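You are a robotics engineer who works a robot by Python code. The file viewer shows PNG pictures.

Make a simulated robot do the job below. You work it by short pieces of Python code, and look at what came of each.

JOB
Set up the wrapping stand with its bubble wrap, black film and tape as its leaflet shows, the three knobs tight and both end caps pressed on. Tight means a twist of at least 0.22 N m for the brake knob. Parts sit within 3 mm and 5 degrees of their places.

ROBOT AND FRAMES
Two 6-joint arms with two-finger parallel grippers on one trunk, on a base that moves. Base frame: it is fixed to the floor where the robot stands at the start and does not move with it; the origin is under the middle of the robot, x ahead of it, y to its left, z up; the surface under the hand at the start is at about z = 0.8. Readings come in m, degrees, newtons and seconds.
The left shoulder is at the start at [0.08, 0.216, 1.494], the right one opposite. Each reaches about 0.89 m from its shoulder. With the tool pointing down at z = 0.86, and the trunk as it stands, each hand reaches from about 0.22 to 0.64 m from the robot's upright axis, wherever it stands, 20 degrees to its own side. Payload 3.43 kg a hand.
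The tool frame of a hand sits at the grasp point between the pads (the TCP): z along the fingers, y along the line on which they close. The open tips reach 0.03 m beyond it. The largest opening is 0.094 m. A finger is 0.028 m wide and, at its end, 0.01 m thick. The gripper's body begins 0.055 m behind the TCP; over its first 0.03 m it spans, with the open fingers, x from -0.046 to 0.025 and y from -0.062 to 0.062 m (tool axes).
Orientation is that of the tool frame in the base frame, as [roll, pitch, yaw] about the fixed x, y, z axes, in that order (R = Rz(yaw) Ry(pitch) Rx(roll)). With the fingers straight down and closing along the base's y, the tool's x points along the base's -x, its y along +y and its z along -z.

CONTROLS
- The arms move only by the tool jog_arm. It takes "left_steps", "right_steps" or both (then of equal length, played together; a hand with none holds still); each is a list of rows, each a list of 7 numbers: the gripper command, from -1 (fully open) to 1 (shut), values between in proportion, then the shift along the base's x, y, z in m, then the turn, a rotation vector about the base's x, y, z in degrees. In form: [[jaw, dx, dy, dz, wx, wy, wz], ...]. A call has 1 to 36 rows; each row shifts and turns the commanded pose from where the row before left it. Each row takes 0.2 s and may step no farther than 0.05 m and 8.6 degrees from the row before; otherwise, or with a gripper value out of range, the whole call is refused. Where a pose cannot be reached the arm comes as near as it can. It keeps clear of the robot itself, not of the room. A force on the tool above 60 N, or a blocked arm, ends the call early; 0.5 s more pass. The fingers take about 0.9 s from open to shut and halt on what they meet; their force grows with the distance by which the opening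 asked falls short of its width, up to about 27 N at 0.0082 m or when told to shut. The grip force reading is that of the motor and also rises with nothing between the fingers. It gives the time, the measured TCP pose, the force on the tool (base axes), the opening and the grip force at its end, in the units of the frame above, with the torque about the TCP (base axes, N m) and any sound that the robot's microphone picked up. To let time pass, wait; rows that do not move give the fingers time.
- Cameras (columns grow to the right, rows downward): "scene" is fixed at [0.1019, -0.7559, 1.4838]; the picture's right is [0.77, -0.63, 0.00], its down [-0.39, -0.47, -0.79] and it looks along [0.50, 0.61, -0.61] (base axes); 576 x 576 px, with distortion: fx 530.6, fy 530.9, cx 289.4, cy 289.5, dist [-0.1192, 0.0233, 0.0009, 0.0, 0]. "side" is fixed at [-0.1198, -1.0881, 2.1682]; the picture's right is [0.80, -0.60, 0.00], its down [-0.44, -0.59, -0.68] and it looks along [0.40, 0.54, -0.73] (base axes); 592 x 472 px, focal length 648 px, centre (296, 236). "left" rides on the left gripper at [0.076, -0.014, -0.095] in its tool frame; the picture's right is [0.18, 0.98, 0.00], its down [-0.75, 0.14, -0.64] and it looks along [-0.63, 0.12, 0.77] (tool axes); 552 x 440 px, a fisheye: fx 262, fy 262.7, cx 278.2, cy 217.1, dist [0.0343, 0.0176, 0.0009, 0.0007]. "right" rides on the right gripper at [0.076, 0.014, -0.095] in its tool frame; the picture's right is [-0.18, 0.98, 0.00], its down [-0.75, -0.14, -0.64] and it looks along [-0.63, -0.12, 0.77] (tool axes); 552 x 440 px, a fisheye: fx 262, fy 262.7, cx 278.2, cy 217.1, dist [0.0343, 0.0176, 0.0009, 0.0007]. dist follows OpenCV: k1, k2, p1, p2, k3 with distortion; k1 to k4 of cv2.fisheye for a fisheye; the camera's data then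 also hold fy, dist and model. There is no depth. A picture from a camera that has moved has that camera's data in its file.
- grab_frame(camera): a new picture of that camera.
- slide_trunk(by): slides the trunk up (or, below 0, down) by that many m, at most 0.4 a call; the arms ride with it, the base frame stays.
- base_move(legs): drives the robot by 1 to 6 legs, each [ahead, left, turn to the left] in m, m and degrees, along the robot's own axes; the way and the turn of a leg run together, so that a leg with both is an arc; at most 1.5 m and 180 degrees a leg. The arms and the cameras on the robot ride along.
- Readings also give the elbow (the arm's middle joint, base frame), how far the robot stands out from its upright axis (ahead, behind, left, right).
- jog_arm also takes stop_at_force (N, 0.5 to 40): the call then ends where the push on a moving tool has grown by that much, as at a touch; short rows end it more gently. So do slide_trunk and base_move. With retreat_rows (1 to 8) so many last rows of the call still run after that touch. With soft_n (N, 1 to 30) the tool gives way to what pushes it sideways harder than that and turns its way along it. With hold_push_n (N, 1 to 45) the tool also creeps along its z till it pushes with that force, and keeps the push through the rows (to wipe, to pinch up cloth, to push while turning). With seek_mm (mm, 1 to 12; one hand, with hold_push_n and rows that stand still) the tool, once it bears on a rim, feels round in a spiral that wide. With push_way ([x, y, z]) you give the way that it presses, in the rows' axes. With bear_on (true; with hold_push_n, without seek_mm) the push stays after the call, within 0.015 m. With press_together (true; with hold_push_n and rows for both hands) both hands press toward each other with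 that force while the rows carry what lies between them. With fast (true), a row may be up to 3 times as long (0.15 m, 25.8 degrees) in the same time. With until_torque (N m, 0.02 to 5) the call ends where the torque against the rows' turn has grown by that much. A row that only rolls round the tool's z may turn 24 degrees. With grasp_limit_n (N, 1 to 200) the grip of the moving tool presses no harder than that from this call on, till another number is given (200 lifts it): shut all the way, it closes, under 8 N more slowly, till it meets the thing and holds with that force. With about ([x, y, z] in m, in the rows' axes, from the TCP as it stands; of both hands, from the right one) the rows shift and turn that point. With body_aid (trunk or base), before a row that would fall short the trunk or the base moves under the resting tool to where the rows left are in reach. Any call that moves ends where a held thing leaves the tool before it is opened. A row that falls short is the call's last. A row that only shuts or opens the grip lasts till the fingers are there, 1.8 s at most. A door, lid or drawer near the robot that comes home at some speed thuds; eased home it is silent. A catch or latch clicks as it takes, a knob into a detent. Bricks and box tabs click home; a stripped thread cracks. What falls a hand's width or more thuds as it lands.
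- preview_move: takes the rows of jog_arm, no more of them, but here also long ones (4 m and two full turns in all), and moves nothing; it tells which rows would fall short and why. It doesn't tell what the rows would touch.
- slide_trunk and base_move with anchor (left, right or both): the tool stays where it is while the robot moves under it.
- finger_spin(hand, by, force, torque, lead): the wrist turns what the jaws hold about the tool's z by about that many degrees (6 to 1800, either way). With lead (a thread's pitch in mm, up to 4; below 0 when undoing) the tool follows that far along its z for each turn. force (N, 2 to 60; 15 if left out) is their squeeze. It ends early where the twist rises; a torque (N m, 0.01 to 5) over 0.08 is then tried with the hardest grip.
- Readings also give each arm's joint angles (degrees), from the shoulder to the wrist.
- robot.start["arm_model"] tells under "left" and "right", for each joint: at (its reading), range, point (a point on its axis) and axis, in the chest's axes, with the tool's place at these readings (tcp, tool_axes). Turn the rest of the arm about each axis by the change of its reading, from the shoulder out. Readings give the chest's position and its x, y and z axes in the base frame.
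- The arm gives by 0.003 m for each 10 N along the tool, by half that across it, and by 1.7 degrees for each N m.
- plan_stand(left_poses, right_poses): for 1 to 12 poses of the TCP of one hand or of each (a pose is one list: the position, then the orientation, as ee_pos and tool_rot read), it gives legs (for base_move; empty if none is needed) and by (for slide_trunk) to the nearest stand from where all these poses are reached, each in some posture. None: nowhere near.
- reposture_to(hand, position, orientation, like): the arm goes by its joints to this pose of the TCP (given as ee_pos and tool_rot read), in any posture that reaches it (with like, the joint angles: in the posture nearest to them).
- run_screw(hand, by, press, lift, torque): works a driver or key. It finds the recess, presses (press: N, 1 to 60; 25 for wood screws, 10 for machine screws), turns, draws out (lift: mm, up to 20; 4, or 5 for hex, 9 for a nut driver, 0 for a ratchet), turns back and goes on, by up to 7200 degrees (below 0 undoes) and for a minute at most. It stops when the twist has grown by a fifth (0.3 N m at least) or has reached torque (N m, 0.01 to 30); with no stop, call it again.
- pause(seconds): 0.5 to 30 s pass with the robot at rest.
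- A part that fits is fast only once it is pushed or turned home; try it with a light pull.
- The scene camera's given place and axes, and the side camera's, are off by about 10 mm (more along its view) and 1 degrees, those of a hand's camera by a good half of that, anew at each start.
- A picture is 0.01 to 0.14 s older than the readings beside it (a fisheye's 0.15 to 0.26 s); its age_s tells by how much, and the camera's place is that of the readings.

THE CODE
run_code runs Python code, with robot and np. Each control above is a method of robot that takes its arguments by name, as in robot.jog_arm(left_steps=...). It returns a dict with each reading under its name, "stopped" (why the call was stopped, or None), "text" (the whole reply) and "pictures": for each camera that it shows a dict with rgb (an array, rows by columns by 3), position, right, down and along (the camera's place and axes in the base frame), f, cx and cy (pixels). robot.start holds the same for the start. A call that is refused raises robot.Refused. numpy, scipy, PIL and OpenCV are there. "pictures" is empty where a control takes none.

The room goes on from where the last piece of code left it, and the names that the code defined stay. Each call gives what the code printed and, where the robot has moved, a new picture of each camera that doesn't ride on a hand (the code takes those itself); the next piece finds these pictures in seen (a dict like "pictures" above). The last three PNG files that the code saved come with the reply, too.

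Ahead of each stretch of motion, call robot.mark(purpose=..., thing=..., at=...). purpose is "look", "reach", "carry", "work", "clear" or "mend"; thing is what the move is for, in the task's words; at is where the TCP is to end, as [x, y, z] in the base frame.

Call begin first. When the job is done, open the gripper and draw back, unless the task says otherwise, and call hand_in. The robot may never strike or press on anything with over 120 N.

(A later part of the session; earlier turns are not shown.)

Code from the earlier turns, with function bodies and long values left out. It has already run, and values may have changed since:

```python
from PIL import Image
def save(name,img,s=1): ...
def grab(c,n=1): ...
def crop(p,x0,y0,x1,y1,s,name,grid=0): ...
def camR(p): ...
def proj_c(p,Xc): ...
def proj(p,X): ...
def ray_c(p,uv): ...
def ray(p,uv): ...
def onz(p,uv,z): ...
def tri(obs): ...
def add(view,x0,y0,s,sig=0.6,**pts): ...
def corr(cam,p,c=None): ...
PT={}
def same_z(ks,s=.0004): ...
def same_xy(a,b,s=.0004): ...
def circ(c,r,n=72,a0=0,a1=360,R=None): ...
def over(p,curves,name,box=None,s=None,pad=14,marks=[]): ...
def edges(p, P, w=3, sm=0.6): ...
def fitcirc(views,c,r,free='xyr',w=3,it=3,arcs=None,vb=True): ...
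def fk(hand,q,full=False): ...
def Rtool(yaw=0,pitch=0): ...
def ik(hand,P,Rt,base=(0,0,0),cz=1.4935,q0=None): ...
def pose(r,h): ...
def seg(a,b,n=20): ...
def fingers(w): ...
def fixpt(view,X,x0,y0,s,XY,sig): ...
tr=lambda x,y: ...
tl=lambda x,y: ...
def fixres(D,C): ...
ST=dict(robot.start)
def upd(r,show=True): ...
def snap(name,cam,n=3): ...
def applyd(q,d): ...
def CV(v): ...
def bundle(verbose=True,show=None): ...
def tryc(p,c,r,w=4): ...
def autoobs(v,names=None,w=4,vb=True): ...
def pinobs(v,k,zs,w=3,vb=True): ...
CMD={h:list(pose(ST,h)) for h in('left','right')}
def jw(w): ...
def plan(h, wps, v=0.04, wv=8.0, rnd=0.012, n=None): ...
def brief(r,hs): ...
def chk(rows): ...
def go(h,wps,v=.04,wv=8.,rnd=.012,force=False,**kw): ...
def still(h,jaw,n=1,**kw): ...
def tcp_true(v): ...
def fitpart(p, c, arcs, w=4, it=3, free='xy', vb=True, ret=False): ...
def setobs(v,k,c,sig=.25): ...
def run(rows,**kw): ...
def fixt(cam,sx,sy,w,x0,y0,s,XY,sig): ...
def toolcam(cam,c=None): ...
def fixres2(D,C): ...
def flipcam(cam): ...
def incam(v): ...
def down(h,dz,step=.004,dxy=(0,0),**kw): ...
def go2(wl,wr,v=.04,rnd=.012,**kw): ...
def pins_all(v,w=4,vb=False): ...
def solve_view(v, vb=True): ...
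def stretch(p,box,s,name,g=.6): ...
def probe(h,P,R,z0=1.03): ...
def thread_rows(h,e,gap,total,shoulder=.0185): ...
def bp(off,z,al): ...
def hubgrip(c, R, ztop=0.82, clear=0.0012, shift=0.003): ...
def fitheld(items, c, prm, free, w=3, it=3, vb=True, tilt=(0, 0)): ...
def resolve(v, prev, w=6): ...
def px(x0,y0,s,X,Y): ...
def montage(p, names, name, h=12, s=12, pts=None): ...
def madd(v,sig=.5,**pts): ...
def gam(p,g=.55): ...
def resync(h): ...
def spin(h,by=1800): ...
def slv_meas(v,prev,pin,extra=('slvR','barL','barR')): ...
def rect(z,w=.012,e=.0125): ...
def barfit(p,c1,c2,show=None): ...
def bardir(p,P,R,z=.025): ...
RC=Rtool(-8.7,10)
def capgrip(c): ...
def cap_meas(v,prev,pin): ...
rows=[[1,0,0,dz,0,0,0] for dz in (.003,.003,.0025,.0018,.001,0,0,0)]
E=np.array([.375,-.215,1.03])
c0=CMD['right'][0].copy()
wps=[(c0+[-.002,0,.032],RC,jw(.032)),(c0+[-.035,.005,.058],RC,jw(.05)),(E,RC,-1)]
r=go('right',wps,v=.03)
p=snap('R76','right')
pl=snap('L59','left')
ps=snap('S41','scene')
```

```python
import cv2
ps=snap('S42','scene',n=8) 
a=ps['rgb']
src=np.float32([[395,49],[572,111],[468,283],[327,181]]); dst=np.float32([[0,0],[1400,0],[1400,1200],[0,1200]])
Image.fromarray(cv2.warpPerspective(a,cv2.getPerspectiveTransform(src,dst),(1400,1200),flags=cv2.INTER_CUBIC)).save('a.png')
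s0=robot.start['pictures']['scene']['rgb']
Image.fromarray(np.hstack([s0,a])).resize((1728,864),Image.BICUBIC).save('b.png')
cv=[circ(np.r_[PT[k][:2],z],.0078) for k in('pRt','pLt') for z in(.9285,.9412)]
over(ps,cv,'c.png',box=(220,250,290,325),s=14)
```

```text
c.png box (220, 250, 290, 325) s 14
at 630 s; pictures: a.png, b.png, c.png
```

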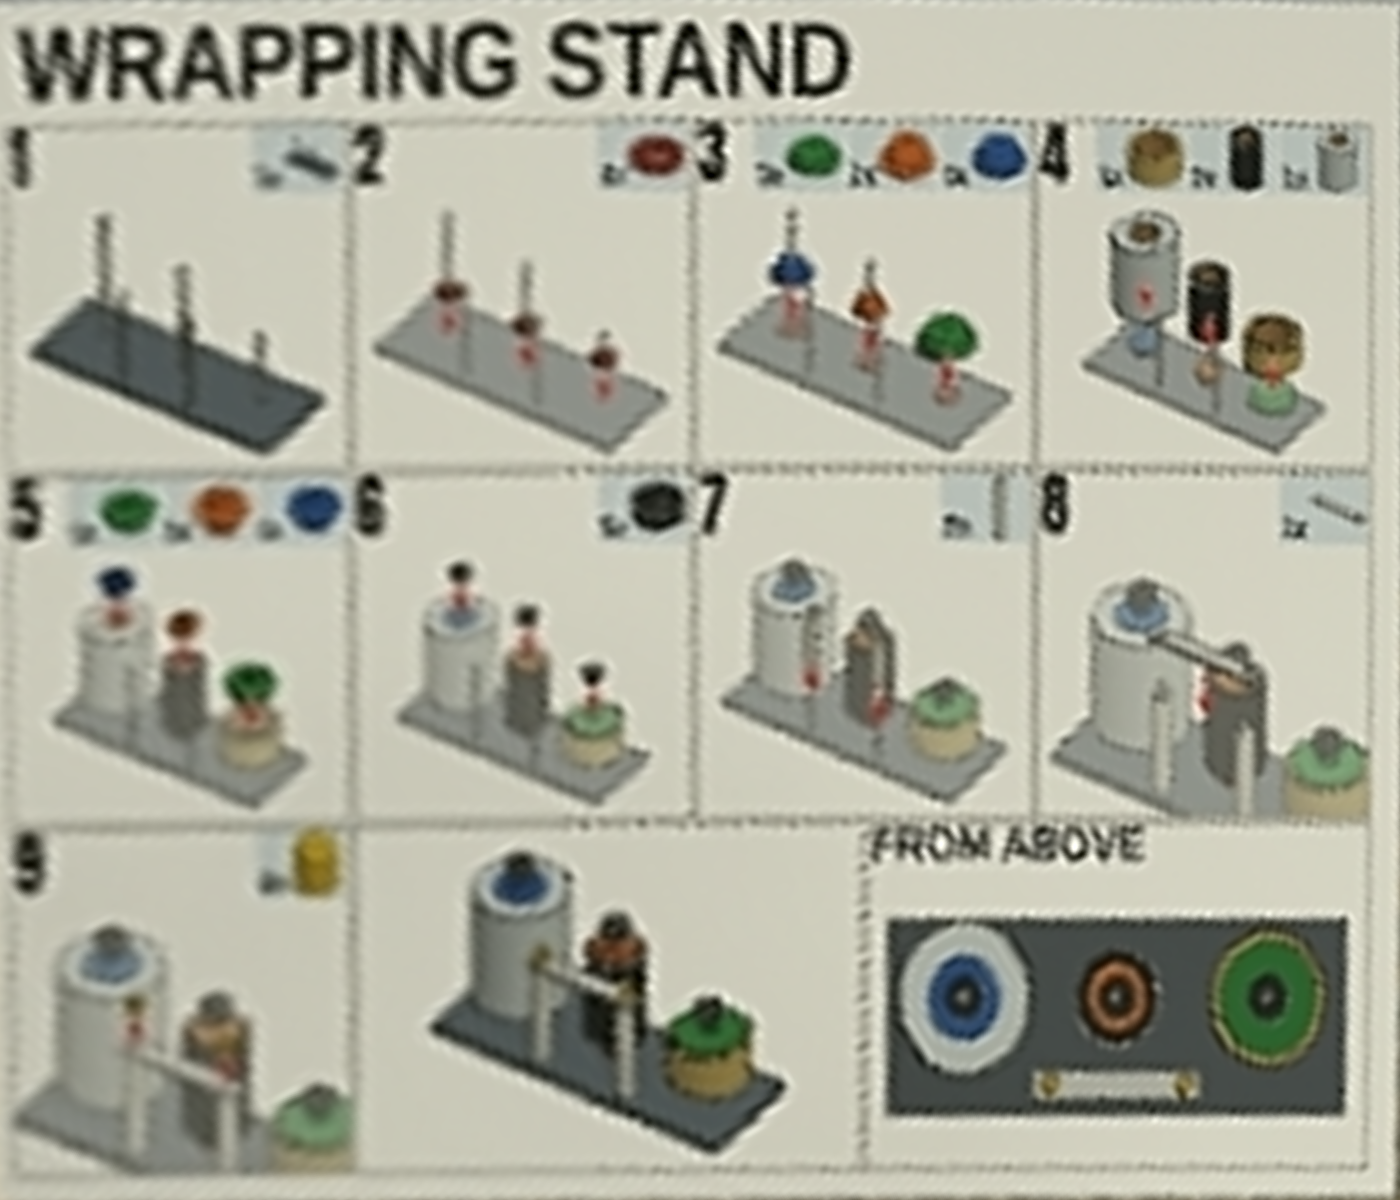

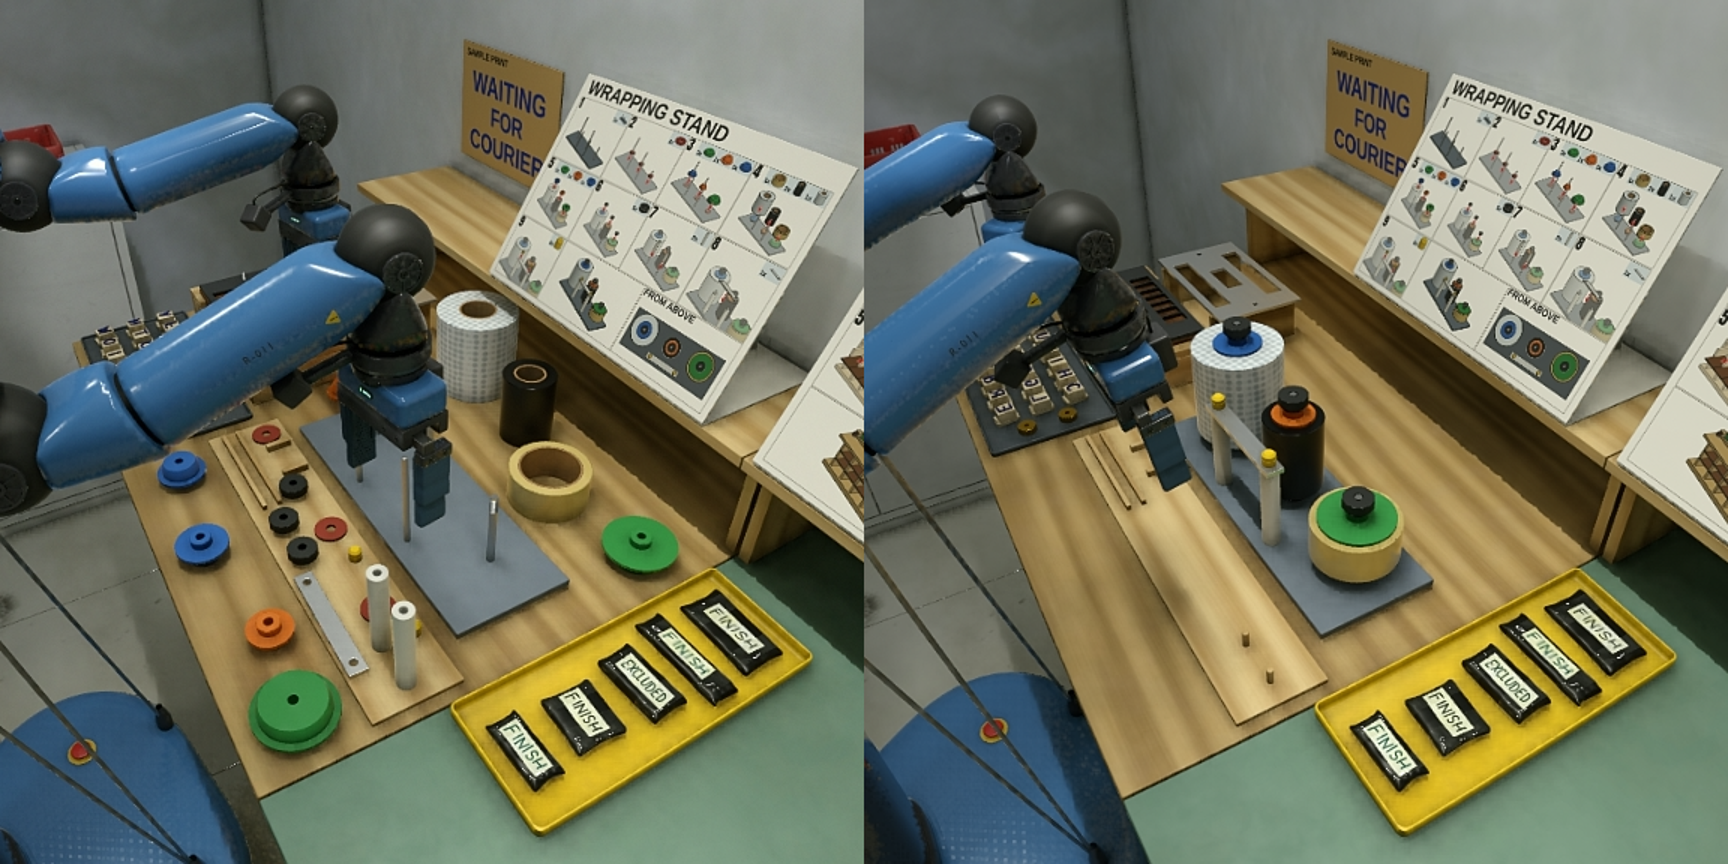

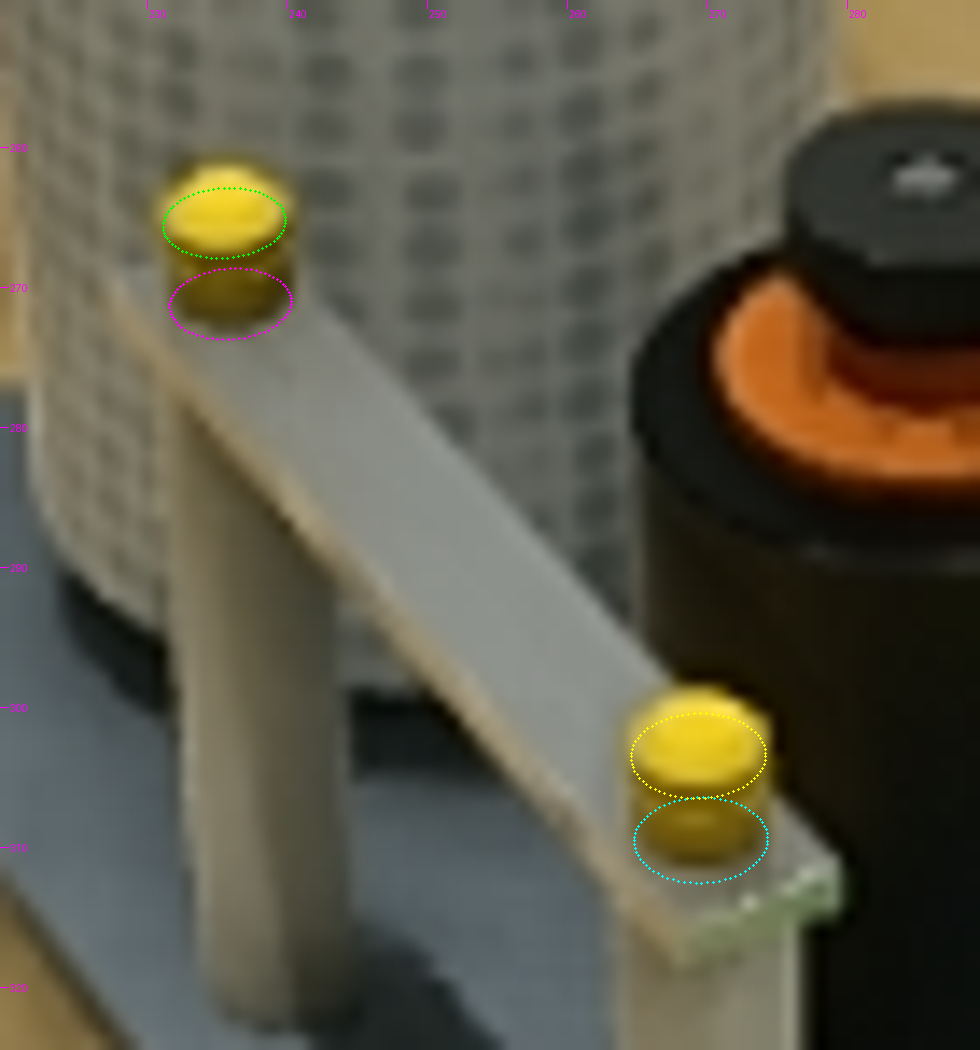

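```python
v='R76'; resolve(v,'R73',w=7); solve_view(v); q=CV(v)
cv=[circ(np.r_[PT['pRt'][:2],z],.0078) for z in(.9285,.9412)]+[circ(np.r_[PT['pRt'][:2],.9285],.0001)]
over(gam(q,.7),cv,'a.png',pad=18,s=14)
q=CV('R73'); cv=[circ(np.r_[PT['pLt'][:2],z],.0078) for z in(.9285,.9412)]
over(gam(q,.7),cv,'b.png',pad=18,s=14)
for h in('left','right'): print(h,ST[h+'_ee_pos'],ST[h+'_grip_width'],ST[h+'_ft_force'])
```

```text
R76 sTt [-1.5 -3. ] 0.82 | sFt [-0.3 -3.2] 0.93 | plNR [-2.1 -4.3] 0.94 | plNL [ 1.5 -5. ] 0.91 | trFR [-2.3 -3.4] 0.98 | trNR [5.4 0.1] 0.75
R76 n 4 0 rms 1.47 sd [1.2  0.6  0.64] tcp [ 0.3745 -0.2204  1.0302] off [-0.5 -5.4  0.2] rot [-0.12 -0.57  0.17]
a.png box (276, 204, 327, 258) s 14
b.png box (443, 124, 510, 193) s 14
left [0.4155, 0.1422, 1.0215] 0.0551 [0.2, 0.4, 0.6]
right [0.3705, -0.2194, 1.0304] 0.0943 [0.7, 0.2, 0.5]
at 630 s; pictures: a.png, b.png
```

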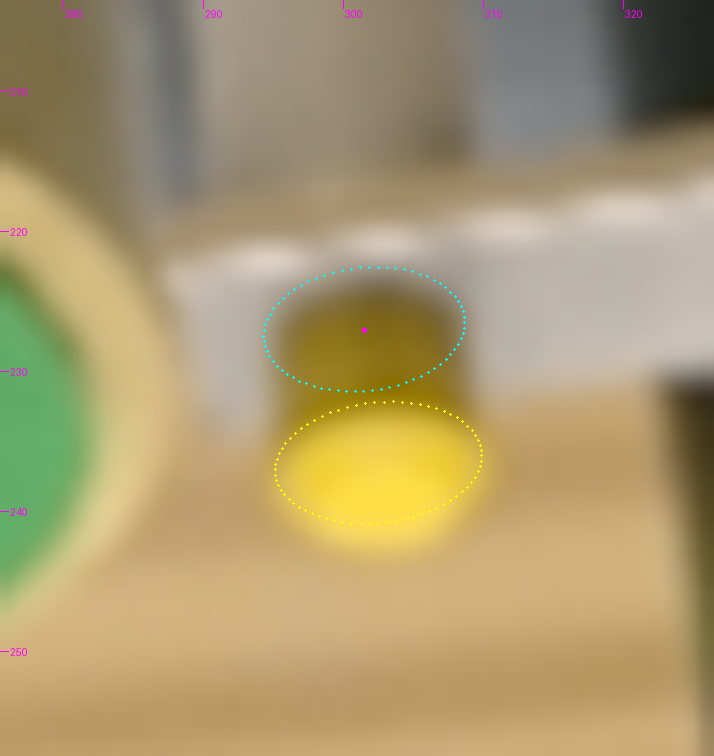

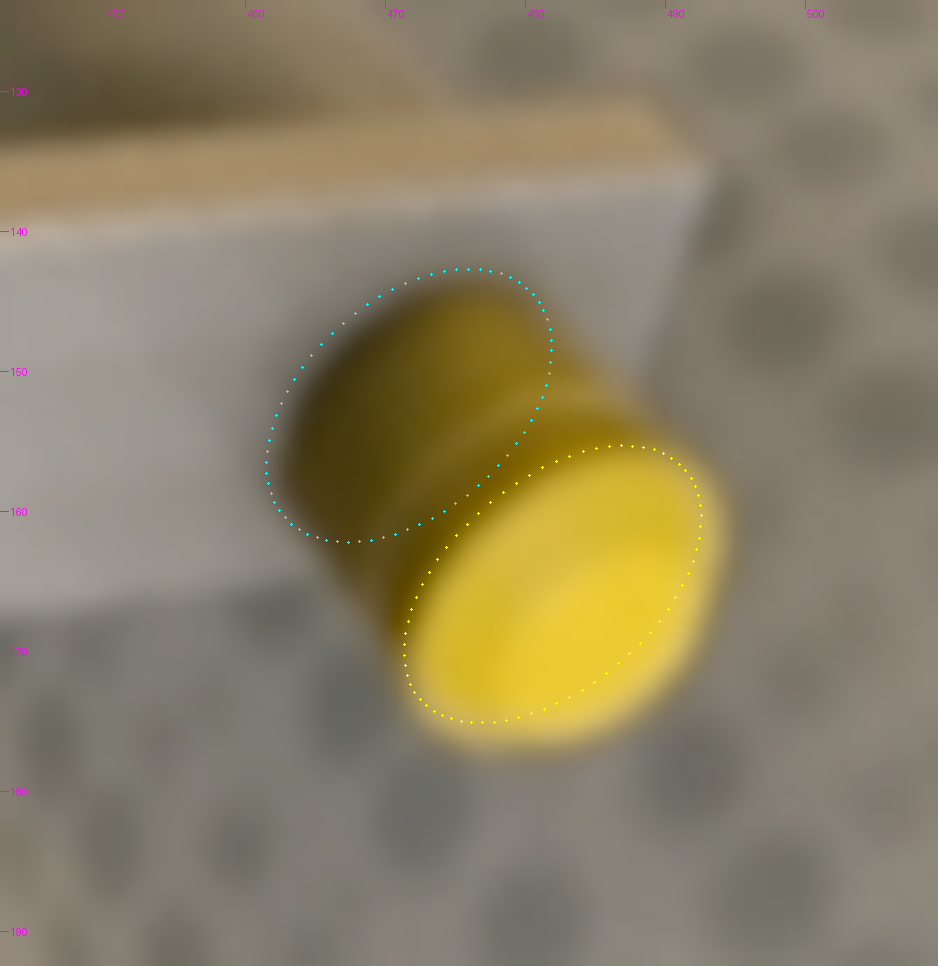

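Request:
hand_in()

```text
Handed in.
```

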